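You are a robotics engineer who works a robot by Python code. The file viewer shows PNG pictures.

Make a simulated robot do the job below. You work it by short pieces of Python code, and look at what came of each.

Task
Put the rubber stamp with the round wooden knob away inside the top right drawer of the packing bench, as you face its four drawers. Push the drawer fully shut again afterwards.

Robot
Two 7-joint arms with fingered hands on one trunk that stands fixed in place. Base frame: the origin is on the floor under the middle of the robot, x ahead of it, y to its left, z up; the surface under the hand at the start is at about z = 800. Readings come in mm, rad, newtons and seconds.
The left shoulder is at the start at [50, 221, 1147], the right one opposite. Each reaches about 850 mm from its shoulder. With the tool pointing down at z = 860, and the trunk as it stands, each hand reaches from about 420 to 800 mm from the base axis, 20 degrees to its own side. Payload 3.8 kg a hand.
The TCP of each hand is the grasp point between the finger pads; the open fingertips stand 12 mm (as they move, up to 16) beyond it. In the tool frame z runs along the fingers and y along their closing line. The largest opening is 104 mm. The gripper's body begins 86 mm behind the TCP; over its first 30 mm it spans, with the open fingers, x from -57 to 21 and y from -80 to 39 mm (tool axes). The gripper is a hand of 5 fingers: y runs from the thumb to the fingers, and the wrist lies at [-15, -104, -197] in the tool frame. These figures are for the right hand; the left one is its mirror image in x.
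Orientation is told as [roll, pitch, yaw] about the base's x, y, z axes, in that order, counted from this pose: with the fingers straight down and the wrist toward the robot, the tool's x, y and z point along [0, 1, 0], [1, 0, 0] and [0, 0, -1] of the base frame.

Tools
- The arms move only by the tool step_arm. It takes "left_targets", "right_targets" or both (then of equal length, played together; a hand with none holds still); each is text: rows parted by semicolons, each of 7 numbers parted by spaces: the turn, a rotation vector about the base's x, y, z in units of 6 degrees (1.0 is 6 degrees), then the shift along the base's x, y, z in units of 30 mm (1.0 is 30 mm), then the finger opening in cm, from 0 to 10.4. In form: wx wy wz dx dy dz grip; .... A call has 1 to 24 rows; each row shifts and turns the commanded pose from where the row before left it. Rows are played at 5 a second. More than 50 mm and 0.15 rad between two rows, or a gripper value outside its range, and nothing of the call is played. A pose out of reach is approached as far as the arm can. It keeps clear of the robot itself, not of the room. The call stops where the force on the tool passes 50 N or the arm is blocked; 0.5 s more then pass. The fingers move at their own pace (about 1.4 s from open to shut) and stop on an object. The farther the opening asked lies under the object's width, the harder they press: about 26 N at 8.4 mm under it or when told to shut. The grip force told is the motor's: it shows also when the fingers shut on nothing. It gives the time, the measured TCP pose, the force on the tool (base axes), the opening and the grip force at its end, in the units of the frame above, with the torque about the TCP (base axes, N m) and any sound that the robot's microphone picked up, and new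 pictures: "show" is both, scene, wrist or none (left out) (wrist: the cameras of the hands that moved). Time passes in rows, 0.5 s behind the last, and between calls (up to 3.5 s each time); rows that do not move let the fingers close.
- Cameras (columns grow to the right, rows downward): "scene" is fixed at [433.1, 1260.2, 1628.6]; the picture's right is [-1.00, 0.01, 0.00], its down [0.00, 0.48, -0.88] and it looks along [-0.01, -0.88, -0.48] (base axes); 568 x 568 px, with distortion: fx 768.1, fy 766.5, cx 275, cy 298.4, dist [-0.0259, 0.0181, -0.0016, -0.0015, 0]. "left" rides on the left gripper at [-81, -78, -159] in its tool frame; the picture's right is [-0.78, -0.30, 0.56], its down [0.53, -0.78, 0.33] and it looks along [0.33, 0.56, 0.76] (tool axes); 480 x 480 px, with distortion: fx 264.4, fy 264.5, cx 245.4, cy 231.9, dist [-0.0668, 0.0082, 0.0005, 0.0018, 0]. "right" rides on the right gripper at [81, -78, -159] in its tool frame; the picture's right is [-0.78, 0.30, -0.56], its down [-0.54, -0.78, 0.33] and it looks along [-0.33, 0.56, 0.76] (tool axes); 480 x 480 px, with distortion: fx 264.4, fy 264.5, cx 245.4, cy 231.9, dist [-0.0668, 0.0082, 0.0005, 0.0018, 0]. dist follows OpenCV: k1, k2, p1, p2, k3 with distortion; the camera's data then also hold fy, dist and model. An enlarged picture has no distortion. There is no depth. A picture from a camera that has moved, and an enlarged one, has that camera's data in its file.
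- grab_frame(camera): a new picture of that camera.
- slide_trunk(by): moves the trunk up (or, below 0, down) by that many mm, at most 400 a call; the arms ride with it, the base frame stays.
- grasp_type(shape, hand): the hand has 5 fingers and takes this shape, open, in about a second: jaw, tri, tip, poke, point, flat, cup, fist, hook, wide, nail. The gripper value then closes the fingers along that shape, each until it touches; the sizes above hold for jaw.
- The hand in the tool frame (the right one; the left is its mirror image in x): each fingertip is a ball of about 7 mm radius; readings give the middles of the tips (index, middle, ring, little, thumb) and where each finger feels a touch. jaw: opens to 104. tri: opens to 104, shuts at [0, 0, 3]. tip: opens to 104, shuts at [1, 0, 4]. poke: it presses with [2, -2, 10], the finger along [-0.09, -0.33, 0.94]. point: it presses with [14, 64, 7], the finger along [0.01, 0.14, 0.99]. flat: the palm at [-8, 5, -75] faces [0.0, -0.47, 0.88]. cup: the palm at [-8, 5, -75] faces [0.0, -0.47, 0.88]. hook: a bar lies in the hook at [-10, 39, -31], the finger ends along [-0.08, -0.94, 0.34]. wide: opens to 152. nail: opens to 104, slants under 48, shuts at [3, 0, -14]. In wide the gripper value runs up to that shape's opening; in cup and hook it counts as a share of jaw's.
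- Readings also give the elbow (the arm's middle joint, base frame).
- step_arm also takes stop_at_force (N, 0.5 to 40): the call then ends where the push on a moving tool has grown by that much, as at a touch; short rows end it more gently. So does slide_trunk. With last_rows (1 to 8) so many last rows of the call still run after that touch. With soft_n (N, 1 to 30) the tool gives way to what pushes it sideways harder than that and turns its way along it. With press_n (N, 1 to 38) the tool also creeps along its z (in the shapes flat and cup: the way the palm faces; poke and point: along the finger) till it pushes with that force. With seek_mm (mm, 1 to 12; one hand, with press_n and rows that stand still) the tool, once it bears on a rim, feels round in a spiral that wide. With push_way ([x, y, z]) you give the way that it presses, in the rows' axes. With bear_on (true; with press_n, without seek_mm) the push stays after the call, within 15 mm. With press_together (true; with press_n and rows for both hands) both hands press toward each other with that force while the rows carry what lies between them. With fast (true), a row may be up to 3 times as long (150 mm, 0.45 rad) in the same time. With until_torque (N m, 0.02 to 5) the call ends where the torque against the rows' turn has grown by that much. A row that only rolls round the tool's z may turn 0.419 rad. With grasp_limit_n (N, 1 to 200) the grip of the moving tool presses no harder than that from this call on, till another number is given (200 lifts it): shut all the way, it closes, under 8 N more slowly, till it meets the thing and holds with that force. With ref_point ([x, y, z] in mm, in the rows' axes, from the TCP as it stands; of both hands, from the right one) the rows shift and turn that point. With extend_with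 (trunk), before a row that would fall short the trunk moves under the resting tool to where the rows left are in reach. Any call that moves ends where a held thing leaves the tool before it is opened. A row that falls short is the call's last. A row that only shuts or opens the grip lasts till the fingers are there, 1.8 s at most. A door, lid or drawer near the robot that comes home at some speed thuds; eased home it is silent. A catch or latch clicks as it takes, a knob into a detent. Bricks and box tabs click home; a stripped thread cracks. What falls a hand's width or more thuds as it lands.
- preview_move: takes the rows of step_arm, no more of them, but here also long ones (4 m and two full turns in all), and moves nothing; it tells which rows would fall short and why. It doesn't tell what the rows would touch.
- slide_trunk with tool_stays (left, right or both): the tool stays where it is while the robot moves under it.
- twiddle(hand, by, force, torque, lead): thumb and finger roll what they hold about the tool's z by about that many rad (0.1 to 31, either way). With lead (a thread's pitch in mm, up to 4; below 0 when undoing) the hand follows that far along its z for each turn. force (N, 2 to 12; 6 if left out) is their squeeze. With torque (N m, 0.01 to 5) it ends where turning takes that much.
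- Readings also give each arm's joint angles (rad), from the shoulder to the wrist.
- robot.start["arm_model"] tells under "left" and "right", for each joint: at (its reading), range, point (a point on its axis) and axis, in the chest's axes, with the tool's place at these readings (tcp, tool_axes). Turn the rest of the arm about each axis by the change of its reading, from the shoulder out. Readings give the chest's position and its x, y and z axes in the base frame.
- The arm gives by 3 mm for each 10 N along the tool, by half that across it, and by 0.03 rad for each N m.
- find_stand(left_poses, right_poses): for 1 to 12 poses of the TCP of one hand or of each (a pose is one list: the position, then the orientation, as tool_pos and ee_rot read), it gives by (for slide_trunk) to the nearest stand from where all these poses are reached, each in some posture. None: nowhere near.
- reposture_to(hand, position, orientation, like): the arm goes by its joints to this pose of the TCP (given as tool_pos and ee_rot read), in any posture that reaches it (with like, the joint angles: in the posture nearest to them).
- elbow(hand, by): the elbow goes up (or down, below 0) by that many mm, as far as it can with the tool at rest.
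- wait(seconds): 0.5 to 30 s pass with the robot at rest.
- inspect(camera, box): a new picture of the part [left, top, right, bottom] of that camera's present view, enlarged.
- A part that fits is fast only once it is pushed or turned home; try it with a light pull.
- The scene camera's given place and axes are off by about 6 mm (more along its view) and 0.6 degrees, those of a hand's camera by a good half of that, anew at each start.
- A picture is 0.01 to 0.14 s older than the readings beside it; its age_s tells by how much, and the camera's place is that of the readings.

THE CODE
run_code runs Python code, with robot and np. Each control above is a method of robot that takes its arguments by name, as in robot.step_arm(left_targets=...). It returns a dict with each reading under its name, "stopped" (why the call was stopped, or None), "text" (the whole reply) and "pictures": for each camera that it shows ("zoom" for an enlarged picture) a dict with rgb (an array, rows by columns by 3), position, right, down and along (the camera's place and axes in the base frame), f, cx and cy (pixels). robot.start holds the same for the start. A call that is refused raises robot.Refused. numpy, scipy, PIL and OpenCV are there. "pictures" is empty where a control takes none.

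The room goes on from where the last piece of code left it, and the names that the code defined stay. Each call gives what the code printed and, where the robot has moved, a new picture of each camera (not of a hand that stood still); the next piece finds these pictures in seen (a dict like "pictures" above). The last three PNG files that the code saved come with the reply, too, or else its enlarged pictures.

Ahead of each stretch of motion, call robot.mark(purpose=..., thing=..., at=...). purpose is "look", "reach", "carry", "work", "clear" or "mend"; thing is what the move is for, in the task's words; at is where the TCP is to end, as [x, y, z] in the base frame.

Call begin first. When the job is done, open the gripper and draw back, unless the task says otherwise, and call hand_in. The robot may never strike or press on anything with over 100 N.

Request:
begin()

```text
The code runs in /workdir/runs/start0.
clock: 0.0
left_tool_pos: [495.9, -20.1, 973.9]
left_ee_rot: [0.0, 0.001, 0.0]
left_force: [-0.6, -0.6, 0.1]
left_torque: [0.01, 0.01, 0.01]
left_width: 103.3
left_grip_force: 0.1
left_shape: jaw
left_fingertips: [[-6.1, 58.5, 3.3], [11.2, 59.2, 4.0], [27.9, 60.3, -0.4], [43.6, 57.0, -19.1], [-0.1, -59.1, 1.9]]
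left_joint angles: [0.92, 0.031, -0.731, 1.897, 0.12, -1.972, 0.773]
left_elbow: [270.7, 206.4, 956.6]
right_tool_pos: [413.9, -432.9, 1064.1]
right_ee_rot: [0.001, 0.0, 0.002]
right_force: [-0.6, 0.1, 0.4]
right_torque: [0.0, -0.02, -0.01]
right_width: 103.8
right_grip_force: 0.1
right_shape: jaw
right_fingertips: [[6.9, 58.2, 3.1], [-11.0, 59.1, 4.9], [-28.5, 58.2, 0.0], [-43.2, 56.8, -19.4], [-0.2, -58.9, 1.7]]
right_joint angles: [-0.131, 1.23, 0.843, 2.094, -1.799, 1.585, -2.885]
right_elbow: [45.6, -501.9, 1068.1]
trunk travel left (down, up): [-225.0, 231.0]
chest position: [10.0, -0.0, 1152.6]
chest axes: [[0.99, 0.0, -0.141], [0.0, 1.0, 0.0001], [0.141, -0.0001, 0.99]]
at 0 s; pictures: scene, right, left
```

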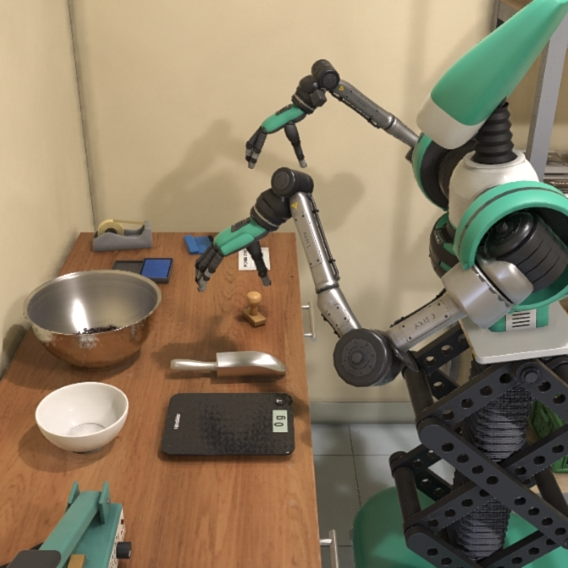

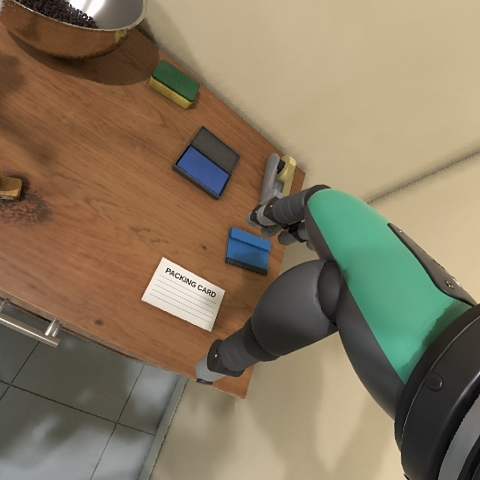

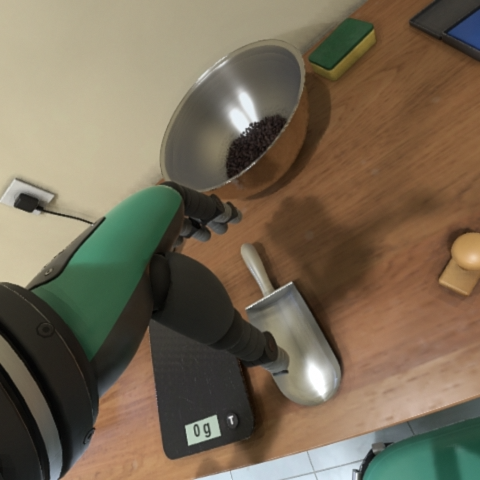

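```python
import json
print(robot.start.keys())
for k,v in robot.start['pictures'].items():
    print(k,{a:b for a,b in v.items() if a!='rgb'})
print(robot.start['arm_model'])
z1=robot.inspect(camera='scene',box=[225,270,345,390])
z2=robot.inspect(camera='scene',box=[270,470,370,568])
z3=robot.inspect(camera='right',box=[0,260,140,400])
print(z1['text'])
```

```text
dict_keys(['stopped', 'text', 'clock', 'left_tool_pos', 'left_ee_rot', 'left_force', 'left_torque', 'left_width', 'left_grip_force', 'left_shape', 'left_fingertips', 'left_joint angles', 'left_elbow', 'right_tool_pos', 'right_ee_rot', 'right_force', 'right_torque', 'right_width', 'right_grip_force', 'right_shape', 'right_fingertips', 'right_joint angles', 'right_elbow', 'trunk travel left (down, up)', 'chest position', 'chest axes', 'pictures', 'arm_model'])
scene {'position': array([ 433.1, 1260.2, 1628.6]), 'right': array([-1.    ,  0.0091,  0.    ]), 'down': array([ 0.0044,  0.4759, -0.8795]), 'along': array([-0.008 , -0.8794, -0.476 ]), 'f': 768.1, 'cx': 275.0, 'cy': 298.4, 'fy': 766.5, 'dist': array([-0.0259,  0.0181, -0.0016, -0.0015,  0.    ]), 'model': 'radial', 'age_s': 0.042}
right {'position': array([ 335.6, -350.9, 1222.1]), 'right': array([ 0.2956, -0.777 ,  0.5558]), 'down': array([-0.7776, -0.5336, -0.3324]), 'along': array([ 0.5548, -0.334 , -0.762 ]), 'f': 264.4, 'cx': 245.4, 'cy': 231.9, 'fy': 264.5, 'dist': array([-0.0668,  0.0082,  0.0005,  0.0018,  0.    ]), 'model': 'radial', 'age_s': 0.033}
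left {'position': array([ 419.7, -101.7, 1132.8]), 'right': array([-0.2957, -0.7767, -0.5561]), 'down': array([-0.7786,  0.5332, -0.3308]), 'along': array([ 0.5535,  0.3352, -0.7624]), 'f': 264.4, 'cx': 245.4, 'cy': 231.9, 'fy': 264.5, 'dist': array([-0.0668,  0.0082,  0.0005,  0.0018,  0.    ]), 'model': 'radial', 'age_s': 0.032}
{'left': {'at': [0.91961, 0.03124, -0.73129, 1.89647, 0.1213, -1.97205, 0.77231], 'range': [[-1.15192, 2.96706], [-0.40143, 2.56563], [-2.56563, 2.56563], [0.03491, 2.51327], [-2.86234, 2.86234], [-2.00713, 2.00713], [-3.00197, 3.00197]], 'point': [[39.7, 152.2, 0.2], [39.7, 221.2, 0.2], [109.4, 224.0, -52.9], [285.8, 210.6, -159.5], [332.3, 137.8, -93.0], [374.3, -5.5, 72.6], [413.3, -5.5, 33.8]], 'axis': [[0.0, -1.0, 0.0001], [0.6059, 0.0001, 0.7955], [-0.7951, -0.0312, 0.6056], [-0.3861, -0.744, -0.5453], [-0.1887, 0.6423, -0.7429], [-0.4926, -0.7163, -0.4943], [-0.7084, 0.0001, 0.7058]], 'slides': [False, False, False, False, False, False, False], 'tcp': [505.5, -20.5, -107.9], 'tool_axes': [[0.0, 1.0, -0.0001], [0.99, 0.0, 0.141], [0.141, -0.0001, -0.99]]}, 'right': {'at': [-0.13177, 1.23011, 0.84299, 2.0937, -1.79891, 1.58389, -2.88451], 'range': [[-1.15192, 2.96706], [-0.40143, 2.56563], [-2.56563, 2.56563], [0.03491, 2.51327], [-2.86234, 2.86234], [-2.00713, 2.00713], [-3.00197, 3.00197]], 'point': [[39.7, -151.9, 0.2], [39.7, -221.0, 0.3], [35.9, -303.5, -28.8], [49.2, -503.6, -78.4], [129.8, -504.7, -5.0], [279.9, -447.9, 149.8], [318.9, -447.9, 111.0]], 'axis': [[0.0, -1.0, 0.0001], [-0.9914, 0.0, 0.1312], [-0.0438, -0.9426, -0.3312], [-0.658, -0.2222, 0.7195], [0.6732, 0.2547, 0.6942], [-0.18, 0.967, -0.1802], [0.7083, 0.0003, -0.7059]], 'slides': [False, False, False, False, False, False, False], 'tcp': [411.1, -432.8, -30.7], 'tool_axes':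 [[-0.0006, 1.0, -0.0001], [0.99, 0.0006, 0.1409], [0.1409, 0.0, -0.99]]}}
4.72 times; it has an f, cx and cy of its own
at 0 s; pictures: 002_zoom.png, 003_zoom.png, 004_zoom.png
```

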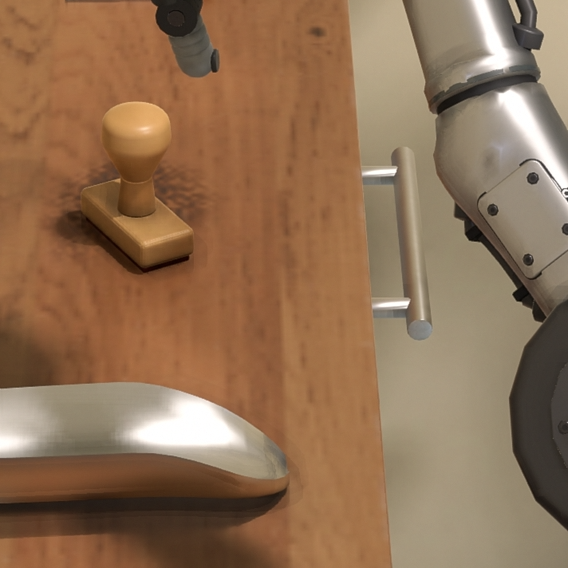

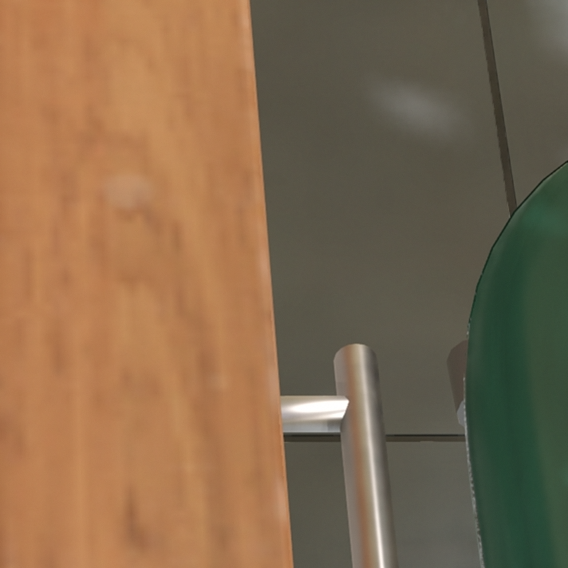

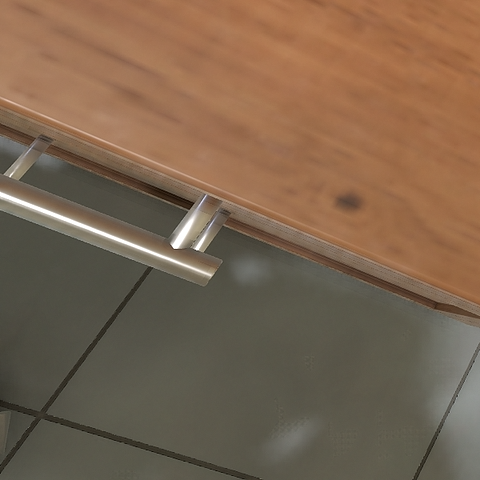

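```python
import cv2
from PIL import Image
def ray(p,u,v):
    fy=p.get('fy',p['f'])
    if 'dist' in p and p.get('dist') is not None:
        K=np.array([[p['f'],0,p['cx']],[0,fy,p['cy']],[0,0,1.]])
        x,y=cv2.undistortPoints(np.array([[[u,v]]],float),K,np.array(p['dist'],float))[0,0]
    else:
        x,y=(u-p['cx'])/p['f'],(v-p['cy'])/fy
    d=np.array(p['along'])+x*np.array(p['right'])+y*np.array(p['down'])
    return np.array(p['position'],float),d/np.linalg.norm(d)
def onz(p,u,v,z):
    o,d=ray(p,u,v); return o+d*(z-o[2])/d[2]
def onax(p,u,v,ax,val):
    o,d=ray(p,u,v); return o+d*(val-o[ax])/d[ax]
def tri(*rs):
    A=np.zeros((3,3));b=np.zeros(3)
    for o,d in rs:
        M=np.eye(3)-np.outer(d,d);A+=M;b+=M@o
    X=np.linalg.solve(A,b)
    return X,[round(float(np.linalg.norm(np.cross(X-o,d))),1) for o,d in rs]
def proj(p,X):
    X=np.array(X,float)-p['position']
    c=np.array([X@p['right'],X@p['down'],X@p['along']])
    K=np.array([[p['f'],0,p['cx']],[0,p.get('fy',p['f']),p['cy']],[0,0,1.]])
    D=np.array(p['dist'],float) if p.get('dist') is not None else np.zeros(5)
    return cv2.projectPoints(c.reshape(1,3),np.zeros(3),np.zeros(3),K,D)[0][0,0]
np.set_printoptions(precision=1,suppress=True)
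Z1=z1['pictures']['zoom'];Z2=z2['pictures']['zoom'];Z3=z3['pictures']['zoom']
print({a:b for a,b in Z1.items() if a!='rgb'})
z4=robot.inspect(camera='left',box=[400,215,480,305]);Z4=z4['pictures']['zoom']
z5=robot.inspect(camera='right',box=[0,145,80,225]);Z5=z5['pictures']['zoom']
z6=robot.inspect(camera='right',box=[0,280,80,360]);Z6=z6['pictures']['zoom']
```

```text
{'position': array([ 433.1, 1260.2, 1628.6]), 'right': array([-1.,  0.,  0.]), 'down': array([ 0. ,  0.5, -0.9]), 'along': array([-0. , -0.9, -0.5]), 'f': 3622.6, 'cx': 236.5, 'cy': 134.3, 'age_s': 0.042}
at 0 s; pictures: 005_zoom.png, 006_zoom.png, 007_zoom.png
```

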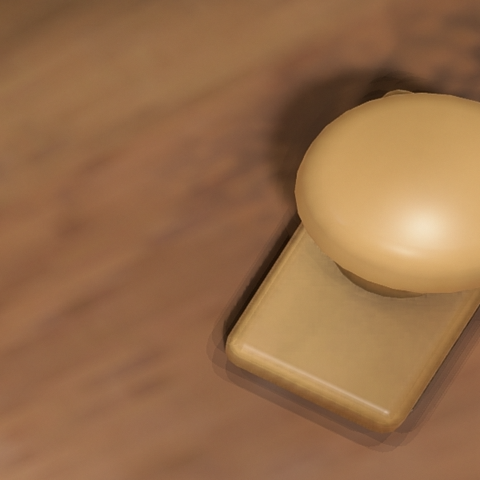

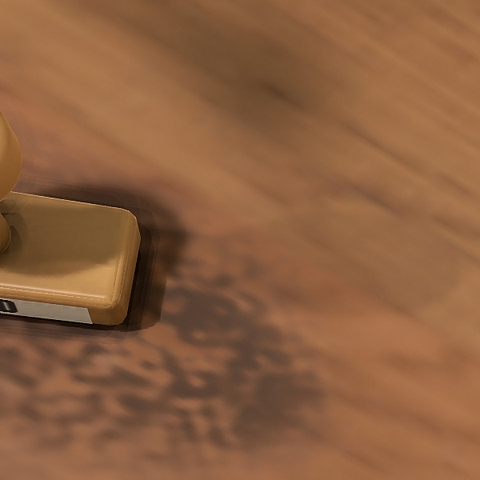

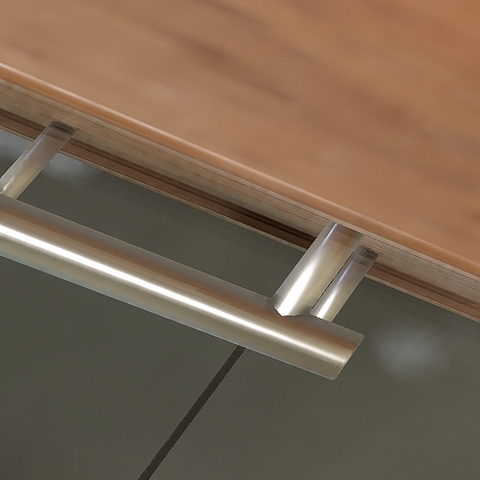

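```python
Z4=z4['pictures']['zoom'];Z5=z5['pictures']['zoom'];Z6=z6['pictures']['zoom']
S=robot.start['pictures']['scene'];R=robot.start['pictures']['right'];L=robot.start['pictures']['left']
# handle far end (right end)
print('bar end',tri(ray(Z1,402,152),ray(Z6,348,357)))
print('post junction',tri(ray(Z1,398,175),ray(Z6,290,312)))
# knot in the wood
print('knot',tri(ray(Z1,318,32),ray(Z3,348,202)))
# stamp knob
print('knob',tri(ray(Z1,136,133),ray(Z4,410,192)))
for n,(u,v) in dict(a=(144,245),b=(193,230),c=(80,192)).items(): print(n,onz(Z1,u,v,817))
print('L base',onz(Z4,229,350,817),onz(Z4,397,425,817))
print('R base',onz(Z5,133,212,817),onz(Z5,120,305,817))
print('edge scene',onz(Z1,349,0,800),onz(Z1,391,567,800),onz(Z2,249,0,800),onz(Z2,292,567,800))
print('edge R',onz(Z3,0,103,800),onz(Z3,480,307,800),onz(R,245,398,800))
print('edge L',onz(L,200,479,800),onz(L,479,398,800))
for z in (700,720,740,760):
    print(z,onz(Z1,402,152,z),onz(Z1,420,329,z),onz(Z6,348,357,z),onz(Z6,0,225,z), onz(Z2,355,352,z))
```

```text
bar end (array([ 333.3, -347.9,  747.5]), [1.3, 1.3])
post junction (array([ 337.1, -329.3,  744.6]), [0.4, 0.4])
knot (array([ 375.9, -378.1,  800.4]), [1.0, 1.0])
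knob (array([ 467.2, -169.9,  855.9]), [2.1, 2.1])
a [ 461.6 -136.   817. ]
b [ 439.8 -149.2  817. ]
c [ 491.5 -184.4  817. ]
L base [ 464.8 -139.6  817. ] [ 442.7 -153.   817. ]
R base [ 489.3 -188.5  817. ] [ 467.2 -201.9  817. ]
edge scene [ 359.8 -415.6  800. ] [361.6  87.8 800. ] [361.7 308.6 800. ] [362.3 512.9 800. ]
edge R [ 359.2 -249.7  800. ] [ 356.5 -453.7  800. ] [ 358.5 -642.8  800. ]
edge L [364.2 237.7 800. ] [ 364.1 -110.8  800. ]
700 [ 329.3 -434.7  700. ] [ 329.4 -254.2  700. ] [ 331.6 -347.5  700. ] [ 331.9 -254.8  700. ] [330.7 344.4 700. ]
720 [ 331.6 -398.2  720. ] [ 331.7 -221.6  720. ] [ 331.8 -347.6  720. ] [ 332.  -258.5  720. ] [332.9 364.1 720. ]
740 [ 333.8 -361.7  740. ] [ 333.9 -189.   740. ] [ 331.9 -347.8  740. ] [ 332.1 -262.2  740. ] [335.1 383.9 740. ]
760 [ 336.1 -325.2  760. ] [ 336.1 -156.3  760. ] [ 332.1 -347.9  760. ] [ 332.3 -265.9  760. ] [337.3 403.6 760. ]
at 0 s; pictures: none, as the robot has not moved
```

```python
print('near end',onz(Z1,420,329,747),'near post',onz(Z1,400,306,747),'far post',onz(Z1,398,175,747))
print('upper post base',onz(Z6,347,230,747),onz(Z6,333,222,747),onz(Z6,363,236,747))
for z in (580,600,620,640,660): print(z,onz(Z6,62,128,z),onz(Z6,368,253,z))
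for u,v in [(435,305),(440,303),(480,322)]:
    print((u,v),onax(Z3,u,v,0,366),onz(Z3,u,v,770),onz(Z3,u,v,690))
z7=robot.inspect(camera='right',box=[90,320,170,400]);Z7=z7['pictures']['zoom']
z8=robot.inspect(camera='scene',box=[340,340,568,568]);Z8=z8['pictures']['zoom']
z9=robot.inspect(camera='scene',box=[180,160,320,300]);Z9=z9['pictures']['zoom']
```

```text
near end [ 334.7 -177.5  747. ] near post [ 343.  -198.3  747. ] far post [ 337.8 -325.   747. ]
upper post base [ 359.  -328.8  747. ] [ 359.5 -324.8  747. ] [ 359.1 -333.1  747. ]
580 [ 363.4 -227.2  580. ] [ 363.  -331.7  580. ]
600 [ 362.5 -231.1  600. ] [ 362.1 -332.3  600. ]
620 [ 361.7 -234.9  620. ] [ 361.3 -332.9  620. ]
640 [ 360.8 -238.8  640. ] [ 360.4 -333.5  640. ]
660 [ 359.9 -242.6  660. ] [ 359.6 -334.1  660. ]
(435, 305) [ 366.  -520.6  365.6] [ 351.6 -440.5  770. ] [ 354.5 -456.3  690. ]
(440, 303) [ 366.  -508.6  441.1] [ 353.2 -442.2  770. ] [ 356.3 -458.3  690. ]
(480, 322) [ 366.  -560.9  385.7] [ 352.  -464.4  770. ] [ 354.9 -484.5  690. ]
at 0 s; pictures: 008_zoom.png, 009_zoom.png, 010_zoom.png
```

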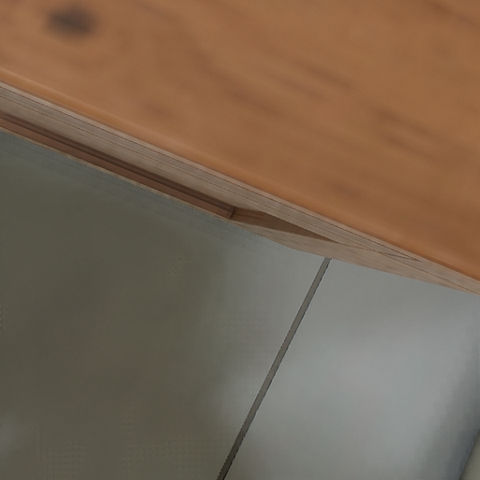

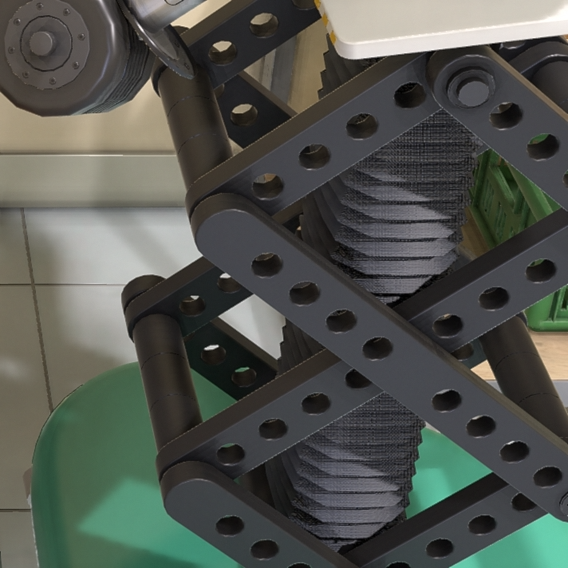

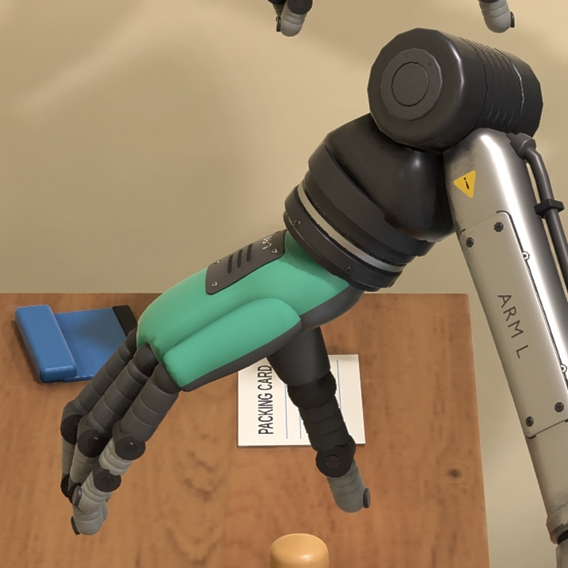

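```python
for w in (80,100,120,140):
    print(w,onax(Z8,222,228,1,w),onax(Z8,180,62,1,-w),'|',onax(Z8,190,492,1,w),onax(Z8,145,295,1,-w))
print('plate',onax(Z8,340,55,1,120),onax(Z8,340,55,1,150))
from scipy.spatial.transform import Rotation as Rot
from scipy.optimize import least_squares
R0=np.array([[0,1,0],[1,0,0],[0,0,-1.]]).T
def toolR(rpy): return Rot.from_euler('xyz',rpy).as_matrix()@R0
AM=robot.start['arm_model']
def fk(hand,q,st):
    m=AM[hand];Rm=np.eye(3);t=np.zeros(3);pts=[]
    for i in range(7):
        a=np.array(m['axis'][i]);a/=np.linalg.norm(a);p=np.array(m['point'][i])
        pts.append(Rm@p+t)
        Ri=Rot.from_rotvec(a*(q[i]-m['at'][i])).as_matrix()
        t=Rm@(p-Ri@p)+t;Rm=Rm@Ri
    C=np.array(st['chest axes']).T;c=np.array(st['chest position'])
    return C@(Rm@np.array(m['tcp'])+t)+c, C@Rm@np.array(m['tool_axes']).T, np.array([C@p+c for p in pts])
print(fk('right',robot.start['right_joint angles'],robot.start))
def rows_between(p0,Ra,p1,Rb,n,g0,g1=None):
    g1=g0 if g1 is None else g1
    rv=Rot.from_matrix(Rb@Ra.T).as_rotvec()/n/np.radians(6);d=(np.array(p1,float)-p0)/n/30
    return [list(rv)+list(d)+[g0+(g1-g0)*(i+1)/n] for i in range(n)]
def txt(rows): return '; '.join(' '.join('%.4f'%x for x in r) for r in rows)
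p0=np.array(robot.start['right_tool_pos']);Ra=toolR(robot.start['right_ee_rot'])
for th in (35,45,60):
    Rb=toolR([0,-np.radians(th),0]); print(th,Rb[:,2])
    pre=np.array([333.5,-255,747])-70*Rb[:,2]
    rows=rows_between(p0,Ra,pre,Rb,10,10.4,3.4)+rows_between(pre,Rb,[333.5,-255,747],Rb,2,3.4)+rows_between(np.array([333.5,-255,747]),Rb,[173,-255,747],Rb,6,0)
    print(robot.preview_move(right_targets=txt(rows))['text'])
```

```text
80 [122.1  80.  692.5] [132.7 -80.  742.9] | [122.3  80.  407.9] [143.  -80.  489.3]
100 [127.4 100.  708.4] [ 128.2 -100.   729.7] | [127.5 100.  428.6] [ 138.7 -100.   472.3]
120 [132.7 120.  724.3] [ 123.8 -120.   716.5] | [132.8 120.  449.3] [ 134.3 -120.   455.3]
140 [137.9 140.  740.1] [ 119.3 -140.   703.2] | [138.1 140.  470. ] [ 130.  -140.   438.3]
plate [ 62.5 120.  880.4] [ 72.3 150.  900.1]
(array([ 412.5, -432.8, 1064.4]), array([[-0.,  1., -0.],
       [ 1.,  0., -0.],
       [-0., -0., -1.]]), array([[  49.3, -151.9, 1147.2],
       [  49.3, -221. , 1147.3],
       [  41.5, -303.5, 1119. ],
       [  47.7, -503.6, 1068. ],
       [ 137.8, -504.7, 1129.3],
       [ 308.1, -447.8, 1261.6],
       [ 341.2, -447.9, 1217.7]]))
35 [ 0.6  0.  -0.8]
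right hand would fall short: row 4, 5, 6, 7, 8, 9, 10, 15, 16, 17, 18 (row 4: joint 4 at its end (1 is at the shoulder); short by 26.0 mm and 0.052 rad; another posture of the arm reaches the last pose; with extend_with the robot looks for a place from which the rows are in reach)
right fingertips at the last pose, as now bent (base frame): [[221.0, -249.0, 777.0], [223.0, -266.0, 777.0], [220.0, -283.0, 780.0], [208.0, -298.0, 795.0], [125.0, -255.0, 711.0]]
45 [ 0.7  0.  -0.7]
right hand would fall short: row 4, 5, 6, 7, 8, 9, 10, 15, 16, 17, 18 (row 4: joint 4, 7 at its end (1 is at the shoulder); short by 36.0 mm and 0.087 rad; another posture of the arm reaches the last pose; with extend_with the robot looks for a place from which the rows are in reach)
right fingertips at the last pose, as now bent (base frame): [[216.0, -249.0, 785.0], [217.0, -266.0, 785.0], [214.0, -283.0, 788.0], [199.0, -298.0, 800.0], [132.0, -255.0, 703.0]]
60 [ 0.9  0.  -0.5]
right hand would fall short: row 3, 4, 5, 6, 7, 8, 9, 10, 15, 16, 17, 18 (row 3: joint 4, 7 at its end (1 is at the shoulder); short by 13.0 mm and 0.035 rad; another posture of the arm reaches the last pose; with extend_with the robot looks for a place from which the rows are in reach)
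right fingertips at the last pose, as now bent (base frame): [[204.0, -249.0, 796.0], [206.0, -266.0, 796.0], [202.0, -283.0, 798.0], [185.0, -298.0, 806.0], [145.0, -255.0, 695.0]]
at 0 s; pictures: scene
```

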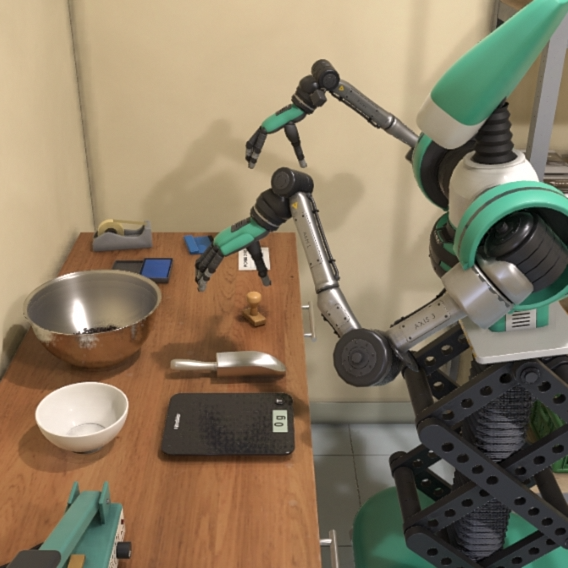

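```python
np.set_printoptions(precision=2,suppress=True,linewidth=160)
def ik(hand,p,Rt,q0,st,w=0.02,elb=None):
    rg=np.array(AM[hand]['range']);q0=np.clip(np.array(q0,float),rg[:,0]+1e-3,rg[:,1]-1e-3)
    def f(q):
        P,Rm,pts=fk(hand,q,st)
        r=list((P-p)/100)+list(Rot.from_matrix(Rm@Rt.T).as_rotvec()*2)+list(w*(q-q0))
        if elb is not None: r+=list((pts[3]-elb)/3000)
        return r
    s=least_squares(f,q0,bounds=(rg[:,0],rg[:,1]))
    P,Rm,pts=fk(hand,s.x,st)
    return s.x,np.linalg.norm(P-p),np.linalg.norm(Rot.from_matrix(Rm@Rt.T).as_rotvec()),pts
rng=np.random.default_rng(0)
def sols(hand,p,Rt,st,n=25):
    rg=np.array(AM[hand]['range']);out=[]
    for i in range(n):
        q,e,er,pts=ik(hand,np.array(p,float),Rt,rng.uniform(rg[:,0],rg[:,1]),st,w=0.001)
        if e<1 and er<0.01: out.append((q,pts))
    out.sort(key=lambda a:(a[0][5]>0,a[1][3][0]))
    for q,pts in out: print('  ',q,'elbow',pts[3].round(),'wrist',pts[5].round())
for x in (333,170):
    print(x); sols('right',[x,-255,747],toolR([0,-np.radians(45),0]),robot.start)
for th in (30,45):
  print(robot.find_stand(right_poses=[[333,-255,747,0,-np.radians(th),0],[170,-255,747,0,-np.radians(th),0],[467,-170,850,0,0,0],[285,-255,740,0,0,0]])['text'])
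print(robot.find_stand(left_poses=[[467,-170,850,0,0,0],[285,-180,740,0,0,0]])['text'])
print(robot.find_stand(left_poses=[[467,-170,850,0,0,-1.0],[285,-180,740,0,0,-1.4]])['text'])
```

```text
333
   [-0.8  -0.09  0.19  2.16  2.43 -0.3  -2.37] elbow [-170. -201.  953.] wrist [ 120. -270.  813.]
   [-0.85  0.38 -0.    2.16 -2.23 -0.36  2.51] elbow [-162. -328.  974.] wrist [ 120. -270.  813.]
   [-0.84  0.52 -0.06  2.16 -1.99 -0.47  2.35] elbow [-147. -364.  982.] wrist [ 120. -270.  813.]
   [-0.71 -0.4   0.35  2.16  1.87 -0.55 -1.98] elbow [-138. -116.  947.] wrist [ 120. -270.  813.]
   [ 2.59  2.    2.57  2.16 -1.49 -1.05  2.21] elbow [ -19. -479. 1026.] wrist [ 120. -270.  813.]
   [ 0.18  1.31 -1.39  2.16 -1.33 -1.31  2.25] elbow [  59. -496. 1044.] wrist [ 120. -270.  813.]
   [ 0.7   1.3  -1.95  2.16 -1.26 -1.42  2.29] elbow [  96. -495. 1052.] wrist [ 120. -270.  813.]
   [ 0.92  1.26 -2.19  2.16 -1.21 -1.49  2.31] elbow [ 116. -492. 1056.] wrist [ 120. -270.  813.]
   [ 1.24  1.14 -2.57  2.16 -1.12 -1.63  2.37] elbow [ 160. -479. 1063.] wrist [ 120. -270.  813.]
   [-0.85  0.36  0.01  2.16  0.87  0.34 -0.6 ] elbow [-163. -323.  973.] wrist [ 120. -270.  813.]
   [ 2.97  1.87  2.14  2.16  1.76  1.21 -0.91] elbow [  30. -493. 1038.] wrist [ 120. -270.  813.]
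   [ 0.13  1.31 -1.33  2.16  1.8   1.29 -0.89] elbow [  55. -496. 1044.] wrist [ 120. -270.  813.]
   [ 1.24  1.14 -2.57  2.16  2.03  1.63 -0.77] elbow [ 160. -479. 1063.] wrist [ 120. -270.  813.]
170
   [-1.15  0.99 -0.4   2.14 -1.98 -1.23  2.41] elbow [-106. -459. 1075.] wrist [ -43. -270.  813.]
   [-1.15  0.99 -0.4   2.14 -1.98 -1.23  2.41] elbow [-106. -459. 1075.] wrist [ -43. -270.  813.]
   [-0.12  1.3  -1.58  2.14 -1.67 -1.66  2.3 ] elbow [  22. -495. 1044.] wrist [ -43. -270.  813.]
   [-0.1   1.3  -1.6   2.14 -1.66 -1.66  2.3 ] elbow [  23. -495. 1044.] wrist [ -43. -270.  813.]
   [ 0.33  1.27 -2.07  2.14 -1.59 -1.78  2.29] elbow [  57. -492. 1034.] wrist [ -43. -270.  813.]
   [ 0.76  1.12 -2.56  2.14 -1.46 -1.97  2.3 ] elbow [ 111. -477. 1017.] wrist [ -43. -270.  813.]
   [ 2.12  2.02  2.57  2.14  1.26  1.35 -0.78] elbow [ -71. -477. 1068.] wrist [ -43. -270.  813.]
   [ 2.34  1.92  2.31  2.14  1.34  1.46 -0.81] elbow [ -37. -488. 1060.] wrist [ -43. -270.  813.]
   [-0.67  1.25 -0.98  2.14  1.38  1.51 -0.82] elbow [ -22. -491. 1056.] wrist [ -43. -270.  813.]
   [-0.14  1.3  -1.56  2.14  1.47  1.66 -0.84] elbow [  21. -495. 1045.] wrist [ -43. -270.  813.]
   [ 0.1   1.29 -1.82  2.14  1.51  1.71 -0.85] elbow [  38. -494. 1040.] wrist [ -43. -270.  813.]
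   [ 0.14  1.29 -1.86  2.14  1.52  1.72 -0.85] elbow [  41. -494. 1039.] wrist [ -43. -270.  813.]
   [ 0.74  1.13 -2.54  2.14  1.68  1.96 -0.84] elbow [ 107. -478. 1019.] wrist [ -43. -270.  813.]
by: 0.0
by: 0.0
by: 0.0
by: 0.0
at 0 s; pictures: scene
```

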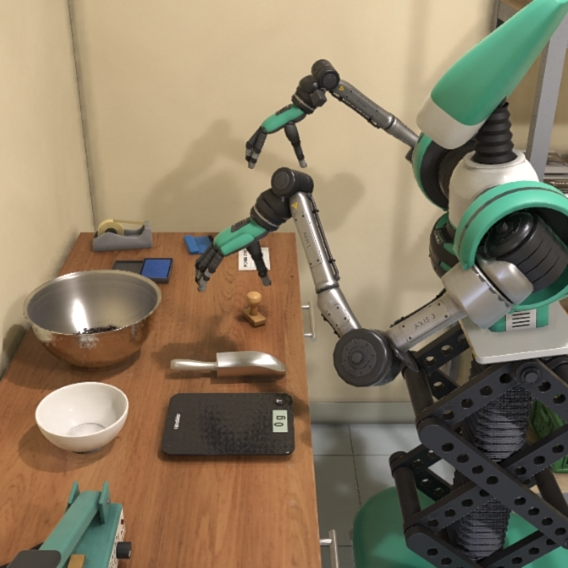

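```python
q0=np.array(robot.start['right_joint angles']);st=robot.start
Rb=toolR([0,-np.radians(45),0])
pre=np.array([333.5,-255,747])-75*Rb[:,2]
print(pre)
for seed in ([-0.85,0.36,0.01,2.16,0.87,0.34,-0.6],[-0.7,0.9,-0.4,2.3,1.3,0.9,-0.8]):
    q1,e,er,pts=ik('right',pre,Rb,seed,st,w=0.005);print(q1,e,er,pts[3],pts[5])
    for s in np.linspace(0,1,11):
        q=q0+(q1-q0)*s;P,Rm,pts=fk('right',q,st)
        print('%.1f'%s,P.round(),Rot.from_matrix(Rm@R0.T).as_euler('xyz'),'el',pts[3].round(),'wr',pts[5].round())
print('wall corner',onz(S,96,232,800),onz(S,80,233,800),onz(S,296,233,800), 'floor/wall',onz(S,330,423,0),onz(R,140,478,0),onz(R,183,385,0))
```

```text
[ 280.47 -255.    800.03]
[-1.15  0.38  0.08  2.38  0.85  0.42 -0.56] 0.0005693602682985314 1.172486868065581e-06 [-202.07 -332.27 1044.65] [  67.18 -270.1   865.66]
0.0 [ 412. -433. 1064.] [-0.  0.  0.] el [  48. -504. 1068.] wr [ 308. -448. 1262.]
0.1 [ 395. -346. 1012.] [0.45 0.16 0.01] el [  32. -495. 1045.] wr [ 320. -446. 1197.]
0.2 [ 367. -270.  996.] [0.93 0.39 0.05] el [  12. -485. 1025.] wr [ 319. -440. 1133.]
0.3 [ 346. -218. 1008.] [1.49 0.65 0.22] el [ -12. -472. 1009.] wr [ 308. -429. 1072.]
0.4 [ 339. -198. 1030.] [2.24 0.83 0.62] el [ -39. -458.  998.] wr [ 287. -415. 1017.]
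0.5 [ 348. -205. 1043.] [3.1  0.75 1.16] el [ -68. -441.  992.] wr [ 258. -396.  969.]
0.6 [ 363. -231. 1029.] [-2.54  0.42  1.46] el [ -97. -422.  992.] wr [ 223. -375.  930.]
0.7 [ 369. -261.  987.] [-2.08 -0.03  1.51] el [-126. -402.  997.] wr [ 184. -351.  900.]
0.8 [ 358. -279.  924.] [-1.62 -0.49  1.33] el [-154. -380. 1008.] wr [ 144. -325.  880.]
0.9 [ 327. -278.  856.] [-0.92 -0.82  0.81] el [-180. -357. 1024.] wr [ 104. -298.  869.]
1.0 [ 280. -255.  800.] [-0.   -0.79 -0.  ] el [-202. -332. 1045.] wr [  67. -270.  866.]
[-1.15  0.98 -0.08  2.38  1.44  0.92 -0.92] 0.001480221312158841 7.59094026416939e-06 [-100.41 -462.46 1073.75] [  67.18 -270.1   865.64]
0.0 [ 412. -433. 1064.] [-0.  0.  0.] el [  48. -504. 1068.] wr [ 308. -448. 1262.]
0.1 [ 380. -336. 1011.] [0.42 0.22 0.1 ] el [  38. -501. 1060.] wr [ 327. -436. 1204.]
0.2 [ 333. -254.  998.] [0.89 0.48 0.25] el [  27. -498. 1053.] wr [ 333. -422. 1146.]
0.3 [ 292. -197. 1018.] [1.49 0.72 0.54] el [  14. -495. 1047.] wr [ 328. -407. 1088.]
0.4 [ 275. -170. 1054.] [2.28 0.81 1.06] el [  -1. -491. 1043.] wr [ 312. -390. 1033.]
0.5 [ 286. -172. 1083.] [3.04 0.63 1.55] el [ -16. -487. 1042.] wr [ 286. -372.  984.]
0.6 [ 316. -193. 1084.] [-2.71  0.24  1.79] el [ -33. -483. 1043.] wr [ 252. -353.  941.]
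0.7 [ 346. -223. 1047.] [-2.3  -0.23  1.81] el [ -50. -478. 1046.] wr [ 211. -333.  907.]
0.8 [ 358. -249.  977.] [-1.82 -0.69  1.6 ] el [ -67. -473. 1053.] wr [ 165. -312.  883.]
0.9 [ 337. -261.  887.] [-0.96 -0.99  0.89] el [ -84. -468. 1062.] wr [ 116. -291.  869.]
1.0 [ 280. -255.  800.] [-0.   -0.79 -0.  ] el [-100. -462. 1074.] wr [  67. -270.  866.]
wall corner [ 898.73 -651.91  800.  ] [ 940.54 -645.54  800.  ] [ 359.27 -640.46  800.  ] floor/wall [ 225.21 -847.09    0.  ] [  16.39 -839.01    0.  ] [ 358.78 -866.87    0.  ]
at 0 s; pictures: none, as the robot has not moved
```

```python
def underR(up):
    a=np.radians(up);z=np.array([np.cos(a),0,np.sin(a)]);y=np.array([np.sin(a),0,-np.cos(a)]);return np.array([np.cross(y,z),y,z]).T
for up in (0,15,30):
    Ru=underR(up);print('up',up,Rot.from_matrix(Ru@R0.T).as_euler('xyz'))
    for x in (333,165):
        print(x); sols('right',[x,-275,747],Ru,robot.start,n=14)
```

```text
up 0 [3.14 1.57 0.  ]
333
   [-0.74 -0.4   0.29  2.29  0.69 -0.61  2.22] elbow [-142. -115.  952.] wrist [ 136. -260.  851.]
   [-0.74 -0.4   0.29  2.29  0.69 -0.61  2.22] elbow [-142. -115.  952.] wrist [ 136. -260.  851.]
   [-0.74 -0.4   0.29  2.29  0.69 -0.61  2.22] elbow [-142. -115.  952.] wrist [ 136. -260.  851.]
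   [-0.6   1.18 -0.47  2.29 -0.78 -0.85 -1.4 ] elbow [ -14. -486. 1038.] wrist [ 136. -260.  851.]
   [ 2.82  1.84  2.36  2.29 -0.78 -0.95 -1.28] elbow [  24. -497. 1051.] wrist [ 136. -260.  851.]
   [ 2.97  1.81  2.2   2.29 -0.77 -0.98 -1.24] elbow [  38. -499. 1055.] wrist [ 136. -260.  851.]
   [ 0.47  1.38 -1.62  2.29 -0.75 -1.07 -1.13] elbow [  75. -502. 1066.] wrist [ 136. -260.  851.]
   [ 1.25  1.28 -2.45  2.29 -0.71 -1.19 -0.98] elbow [ 131. -495. 1082.] wrist [ 136. -260.  851.]
   [-0.84  0.64 -0.08  2.29  2.55  0.52  1.12] elbow [-130. -394.  992.] wrist [ 136. -260.  851.]
   [2.64 1.91 2.57 2.29 2.36 0.89 1.79] elbow [   2. -492. 1044.] wrist [ 136. -260.  851.]
   [2.97 1.81 2.2  2.29 2.37 0.98 1.9 ] elbow [  38. -499. 1055.] wrist [ 136. -260.  851.]
   [ 0.31  1.38 -1.45  2.29  2.38  1.05  1.98] elbow [  67. -502. 1064.] wrist [ 136. -260.  851.]
   [ 0.94  1.35 -2.11  2.29  2.41  1.13  2.08] elbow [ 103. -500. 1074.] wrist [ 136. -260.  851.]
165
   [ 2.08  1.9   2.57  2.3  -1.39 -1.11 -1.01] elbow [ -44. -492. 1085.] wrist [ -32. -260.  851.]
   [ 0.17  1.37 -1.88  2.3  -1.24 -1.4  -0.94] elbow [  43. -502. 1062.] wrist [ -32. -260.  851.]
   [ 0.36  1.36 -2.08  2.3  -1.22 -1.43 -0.92] elbow [  54. -501. 1059.] wrist [ -32. -260.  851.]
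   [ 0.61  1.31 -2.35  2.3  -1.18 -1.49 -0.9 ] elbow [  74. -498. 1053.] wrist [ -32. -260.  851.]
   [ 0.8   1.24 -2.56  2.3  -1.14 -1.57 -0.87] elbow [  97. -492. 1046.] wrist [ -32. -260.  851.]
   [ 0.81  1.24 -2.57  2.3  -1.14 -1.57 -0.87] elbow [  97. -492. 1046.] wrist [ -32. -260.  851.]
   [-0.9   1.3  -0.76  2.3   1.79  1.18  2.14] elbow [ -23. -497. 1080.] wrist [ -32. -260.  851.]
   [-0.54  1.36 -1.14  2.3   1.84  1.27  2.17] elbow [   5. -501. 1072.] wrist [ -32. -260.  851.]
up 15 [3.14 1.31 0.  ]
333
   [-0.81  0.01  0.11  2.11  1.93 -0.1   1.28] elbow [-172. -228.  954.] wrist [ 115. -260.  797.]
   [-0.57  1.03 -0.55  2.11 -1.3  -0.86 -1.1 ] elbow [ -39. -463. 1006.] wrist [ 115. -260.  797.]
   [-0.25  1.18 -0.93  2.11 -1.21 -1.04 -1.02] elbow [  15. -482. 1018.] wrist [ 115. -260.  797.]
   [ 0.45  1.25 -1.7   2.11 -1.1  -1.24 -0.93] elbow [  82. -489. 1031.] wrist [ 115. -260.  797.]
   [ 0.45  1.25 -1.71  2.11 -1.1  -1.24 -0.93] elbow [  82. -489. 1031.] wrist [ 115. -260.  797.]
   [ 0.82  1.2  -2.11  2.11 -1.03 -1.35 -0.87] elbow [ 118. -484. 1038.] wrist [ 115. -260.  797.]
   [ 1.1   1.11 -2.44  2.11 -0.95 -1.46 -0.79] elbow [ 158. -473. 1044.] wrist [ 115. -260.  797.]
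   [-0.81  0.01  0.11  2.11 -1.2   0.09 -1.87] elbow [-172. -228.  955.] wrist [ 115. -260.  797.]
   [-0.82  0.15  0.05  2.11  0.78  0.05  2.52] elbow [-171. -265.  959.] wrist [ 115. -260.  797.]
   [-0.82  0.42 -0.07  2.11  1.54  0.29  1.92] elbow [-154. -337.  970.] wrist [ 115. -260.  797.]
   [-0.72 -0.4   0.33  2.11 -1.66  0.48 -1.68] elbow [-139. -116.  948.] wrist [ 115. -260.  797.]
165
   [ 2.19  2.09  2.49  2.08 -1.74 -1.17 -0.84] elbow [ -82. -466. 1052.] wrist [ -53. -260.  797.]
   [-0.45  1.21 -1.23  2.08 -1.56 -1.41 -0.85] elbow [ -14. -484. 1034.] wrist [ -53. -260.  797.]
   [ 2.74  1.93  1.86  2.08 -1.55 -1.42 -0.85] elbow [  -9. -485. 1033.] wrist [ -53. -260.  797.]
   [ 2.94  1.91  1.64  2.08 -1.51 -1.49 -0.85] elbow [   9. -486. 1028.] wrist [ -53. -260.  797.]
   [ 0.28  1.19 -2.04  2.08 -1.4  -1.64 -0.83] elbow [  55. -483. 1014.] wrist [ -53. -260.  797.]
   [ 0.71  1.02 -2.55  2.08 -1.22 -1.86 -0.77] elbow [ 118. -461.  993.] wrist [ -53. -260.  797.]
   [ 0.72  1.01 -2.57  2.08 -1.21 -1.87 -0.77] elbow [ 121. -460.  992.] wrist [ -53. -260.  797.]
up 30 [3.14 1.05 0.  ]
333
   [-0.61 -0.4   0.4   1.88  2.12 -0.66  0.84] elbow [-118. -117.  929.] wrist [ 110. -260.  739.]
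   [-0.61 -0.4   0.4   1.88  2.12 -0.66  0.84] elbow [-118. -117.  929.] wrist [ 110. -260.  739.]
   [-0.61  0.71 -0.41  1.88 -1.92 -0.8  -0.74] elbow [ -86. -403.  961.] wrist [ 110. -260.  739.]
   [-0.12  1.06 -1.09  1.88 -1.52 -1.2  -0.82] elbow [  20. -462.  983.] wrist [ 110. -260.  739.]
   [ 0.09  1.09 -1.34  1.88 -1.45 -1.3  -0.81] elbow [  49. -467.  987.] wrist [ 110. -260.  739.]
   [ 1.08  0.85 -2.57  1.88 -0.99 -1.8  -0.63] elbow [ 201. -429. 1006.] wrist [ 110. -260.  739.]
   [2.64 2.29 2.57 1.88 1.37 0.93 2.35] elbow [ -55. -429.  968.] wrist [ 110. -260.  739.]
165
   [-0.96  0.73 -0.46  1.84 -2.19 -1.16 -0.57] elbow [-140. -407. 1022.] wrist [ -58. -260.  739.]
   [ 2.32  2.26  2.45  1.84 -2.02 -1.3  -0.66] elbow [-101. -435. 1014.] wrist [ -58. -260.  739.]
   [ 2.97  2.06  1.64  1.84 -1.69 -1.64 -0.76] elbow [   0. -464.  990.] wrist [ -58. -260.  739.]
   [ 0.11  1.06 -1.84  1.84 -1.58 -1.77 -0.77] elbow [  36. -462.  981.] wrist [ -58. -260.  739.]
   [ 0.11  1.06 -1.84  1.84 -1.58 -1.77 -0.77] elbow [  36. -462.  981.] wrist [ -58. -260.  739.]
   [ 0.53  0.92 -2.38  1.84 -1.36 -2.01 -0.74] elbow [ 103. -442.  961.] wrist [ -58. -260.  739.]
   [-0.99 -0.4   0.41  1.84 -0.67  0.99 -2.56] elbow [-187. -118. 1007.] wrist [ -58. -260.  739.]
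   [-0.91  0.81 -0.56  1.84  1.03  1.22  2.52] elbow [-123. -421. 1019.] wrist [ -58. -260.  739.]
   [2.25 2.32 2.57 1.84 1.05 1.23 2.52] elbow [-120. -423. 1018.] wrist [ -58. -260.  739.]
   [2.9  2.07 1.72 1.84 1.43 1.62 2.38] elbow [  -8. -464.  992.] wrist [ -58. -260.  739.]
   [ 0.27  1.03 -2.03  1.84  1.63  1.84  2.37] elbow [  58. -458.  975.] wrist [ -58. -260.  739.]
at 0 s; pictures: none, as the robot has not moved
```

```python
import itertools
HB=np.array(list(itertools.product([-58,24],[-68,74],[-129,11]))+[[81,-78,-159],[110,-100,-159]],float)
def bench_clear(P,Rm,mir=1):
    pts=P+(Rm@(HB*[mir,1,1]).T).T
    dx=np.maximum(0,327-pts[:,0]);dz=np.maximum(0,pts[:,2]-800)
    return np.hypot(dx,dz).min()
Ru=underR(20)
for back in (70,100):
    pre=np.array([333.5,-275,747])-back*Ru[:,2];print(pre)
    q1,e,er,pts=ik('right',pre,Ru,[-0.57,1.03,-0.55,2.11,-1.3,-0.86,-1.1],st,w=0.005);print(q1,e,er,pts[3],pts[5])
    for s in np.linspace(0,1,11):
        q=q0+(q1-q0)*s;P,Rm,pts=fk('right',q,st)
        print('%.1f'%s,P.round(),'z',Rm[:,2],'y',Rm[:,1],'el',pts[3].round(),'wr',pts[5].round(),'clr %.0f'%bench_clear(P,Rm))
```

```text
[ 267.72 -275.    723.06]
[-0.61  0.98 -0.69  1.96 -1.63 -1.02 -0.86] 0.0005832077889895204 6.451444658809099e-06 [ -56.13 -452.2  1000.4 ] [  46.68 -259.89  753.73]
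0.0 [ 412. -433. 1064.] z [-0. -0. -1.] y [ 1.  0. -0.] el [  48. -504. 1068.] wr [ 308. -448. 1262.] clr 253
0.1 [ 450. -391. 1015.] z [ 0.05  0.24 -0.97] y [ 1.   -0.09  0.03] el [  44. -500. 1057.] wr [ 335. -444. 1200.] clr 189
0.2 [ 475. -349.  969.] z [ 0.1   0.48 -0.87] y [ 0.98 -0.21 -0.  ] el [  38. -497. 1047.] wr [ 350. -435. 1134.] clr 131
0.3 [ 487. -311.  927.] z [ 0.17  0.69 -0.71] y [ 0.94 -0.32 -0.09] el [  31. -492. 1037.] wr [ 351. -423. 1065.] clr 72
0.4 [ 488. -281.  890.] z [ 0.26  0.83 -0.49] y [ 0.88 -0.41 -0.23] el [  22. -488. 1028.] wr [ 340. -407.  998.] clr 18
0.5 [ 480. -259.  855.] z [ 0.38  0.89 -0.26] y [ 0.8  -0.45 -0.4 ] el [  12. -483. 1020.] wr [ 315. -388.  935.] clr 0
0.6 [ 461. -248.  824.] z [ 0.52  0.85 -0.03] y [ 0.69 -0.44 -0.58] el [   0. -477. 1013.] wr [ 279. -366.  878.] clr 0
0.7 [ 431. -245.  793.] z [0.67 0.73 0.15] y [ 0.57 -0.37 -0.73] el [ -13. -471. 1007.] wr [ 232. -341.  829.] clr 0
0.8 [ 389. -251.  765.] z [0.8  0.52 0.28] y [ 0.46 -0.26 -0.85] el [ -27. -465. 1003.] wr [ 176. -315.  792.] clr 0
0.9 [ 334. -262.  741.] z [0.9  0.27 0.34] y [ 0.38 -0.13 -0.91] el [ -41. -459. 1001.] wr [ 114. -287.  766.] clr 0
1.0 [ 268. -275.  723.] z [ 0.94 -0.    0.34] y [ 0.34 -0.   -0.94] el [ -56. -452. 1000.] wr [  47. -260.  754.] clr 24
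[ 239.53 -275.    712.8 ]
[-0.63  0.96 -0.73  1.91 -1.69 -1.08 -0.81] 0.0007010702203214555 7.512668518997004e-06 [ -62.69 -449.09 1000.4 ] [  18.49 -259.89  743.47]
0.0 [ 412. -433. 1064.] z [-0. -0. -1.] y [ 1.  0. -0.] el [  48. -504. 1068.] wr [ 308. -448. 1262.] clr 253
0.1 [ 451. -393. 1013.] z [ 0.05  0.24 -0.97] y [ 0.99 -0.1   0.03] el [  43. -500. 1057.] wr [ 336. -445. 1197.] clr 186
0.2 [ 476. -353.  963.] z [ 0.11  0.48 -0.87] y [ 0.97 -0.23 -0.01] el [  37. -496. 1046.] wr [ 351. -438. 1128.] clr 124
0.3 [ 489. -317.  918.] z [ 0.18  0.69 -0.71] y [ 0.93 -0.34 -0.1 ] el [  30. -492. 1036.] wr [ 352. -426. 1057.] clr 62
0.4 [ 489. -288.  876.] z [ 0.27  0.82 -0.5 ] y [ 0.87 -0.43 -0.24] el [  20. -487. 1026.] wr [ 338. -410.  987.] clr 4
0.5 [ 477. -267.  838.] z [ 0.4   0.88 -0.26] y [ 0.78 -0.48 -0.42] el [   9. -481. 1018.] wr [ 310. -391.  921.] clr 0
0.6 [ 454. -255.  804.] z [ 0.54  0.84 -0.04] y [ 0.66 -0.46 -0.59] el [  -3. -476. 1011.] wr [ 270. -368.  862.] clr 0
0.7 [ 419. -252.  773.] z [0.69 0.71 0.14] y [ 0.55 -0.39 -0.74] el [ -17. -469. 1005.] wr [ 218. -343.  813.] clr 0
0.8 [ 371. -256.  746.] z [0.82 0.51 0.26] y [ 0.45 -0.27 -0.85] el [ -32. -463. 1002.] wr [ 158. -316.  776.] clr 0
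0.9 [ 311. -264.  725.] z [0.91 0.27 0.33] y [ 0.37 -0.14 -0.92] el [ -47. -456. 1000.] wr [  90. -288.  752.] clr 0
1.0 [ 240. -275.  713.] z [ 0.94 -0.    0.34] y [ 0.34 -0.   -0.94] el [ -63. -449. 1000.] wr [  18. -260.  743.] clr 52
at 0 s; pictures: none, as the robot has not moved
```

```python
def bez(P,s):
    P=[np.array(p,float) for p in P]
    while len(P)>1: P=[(1-s)*a+s*b for a,b in zip(P[:-1],P[1:])]
    return P[0]
def rows_from(poses,grips):
    rows=[]
    for (pa,Ra_),(pb,Rb_),g in zip(poses[:-1],poses[1:],grips):
        rows.append(list(Rot.from_matrix(Rb_@Ra_.T).as_rotvec()/np.radians(6))+list((pb-pa)/30)+[g])
    return rows
def track(hand,poses,q,st,mir=1,every=2):
    for i,(P,Rm) in enumerate(poses):
        q,e,er,pts=ik(hand,P,Rm,q,st,w=0.02)
        if i%every==0: print(i,P.round(),q,'e %.1f %.3f'%(e,er),'el',pts[3].round(),'wr',pts[5].round(),'clr %.0f'%bench_clear(P,Rm,mir))
    return q
p0=np.array(robot.start['right_tool_pos']);Ra=toolR(robot.start['right_ee_rot'])
Ru=underR(20);pre=np.array([333.5,-275,747])-65*Ru[:,2]
rv=Rot.from_matrix(Ru@Ra.T).as_rotvec()
if (Rot.from_rotvec(rv/2).as_matrix()@Ra)[1,2]<0: rv=rv-2*np.pi*rv/np.linalg.norm(rv)
N=24
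poses=[(bez([p0,[380,-400,900],[250,-330,800],pre],i/N),Rot.from_rotvec(rv*i/N).as_matrix()@Ra) for i in range(N+1)]
track('right',poses,q0,st)
rowsA=rows_from(poses,np.linspace(10.4,3.6,N))
print(robot.preview_move(right_targets=txt(rowsA))['text'])
```

```text
0 [ 414. -433. 1064.] [-0.13  1.23  0.84  2.09 -1.8   1.58 -2.89] e 0.0 0.000 el [  48. -504. 1069.] wr [ 309. -448. 1261.] clr 253
2 [ 404. -424. 1024.] [-0.17  1.05  0.85  2.13 -1.82  1.56 -2.75] e 0.0 0.000 el [  29. -486. 1022.] wr [ 295. -465. 1215.] clr 200
4 [ 390. -414.  987.] [-0.23  0.86  0.88  2.18 -1.84  1.53 -2.63] e 0.0 0.000 el [   4. -457.  979.] wr [ 274. -478. 1167.] clr 149
6 [ 374. -402.  952.] [-0.29  0.66  0.9   2.22 -1.85  1.48 -2.53] e 0.0 0.000 el [ -25. -418.  942.] wr [ 247. -485. 1116.] clr 100
8 [ 357. -390.  920.] [-0.35  0.45  0.91  2.25 -1.85  1.43 -2.46] e 0.0 0.000 el [ -54. -369.  916.] wr [ 216. -485. 1065.] clr 54
10 [ 339. -376.  890.] [-0.41  0.25  0.91  2.26 -1.83  1.36 -2.41] e 0.0 0.000 el [ -79. -315.  901.] wr [ 183. -479. 1013.] clr 12
12 [ 322. -362.  861.] [-0.45  0.05  0.9   2.25 -1.8   1.3  -2.38] e 0.0 0.000 el [ -98. -259.  896.] wr [ 151. -464.  962.] clr 0
14 [ 306. -348.  835.] [-0.49 -0.13  0.89  2.23 -1.75  1.24 -2.35] e 0.0 0.000 el [-109. -205.  900.] wr [ 120. -442.  915.] clr 3
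16 [ 292. -333.  810.] [-0.52 -0.3   0.87  2.18 -1.7   1.2  -2.32] e 0.0 0.000 el [-111. -157.  910.] wr [  92. -414.  871.] clr 0
18 [ 280. -318.  786.] [-0.58 -0.4   0.8   2.13 -1.61  1.1  -2.28] e 0.0 0.000 el [-119. -126.  926.] wr [  70. -380.  833.] clr 0
20 [ 273. -304.  765.] [-0.71 -0.4   0.64  2.08 -1.44  0.91 -2.25] e 0.0 0.000 el [-142. -123.  948.] wr [  55. -341.  800.] clr 9
22 [ 270. -289.  744.] [-0.78 -0.4   0.5   2.02 -1.27  0.75 -2.23] e 0.0 0.000 el [-154. -120.  961.] wr [  49. -301.  774.] clr 17
24 [ 272. -275.  725.] [-0.81 -0.4   0.37  1.97 -1.09  0.61 -2.22] e 0.0 0.000 el [-157. -117.  966.] wr [  51. -260.  755.] clr 19
every row is in reach
right fingertips at the last pose, as now bent (base frame): [[295.0, -281.0, 671.0], [296.0, -264.0, 671.0], [292.0, -247.0, 669.0], [274.0, -232.0, 665.0], [254.0, -275.0, 781.0]]
at 0 s; pictures: scene
```

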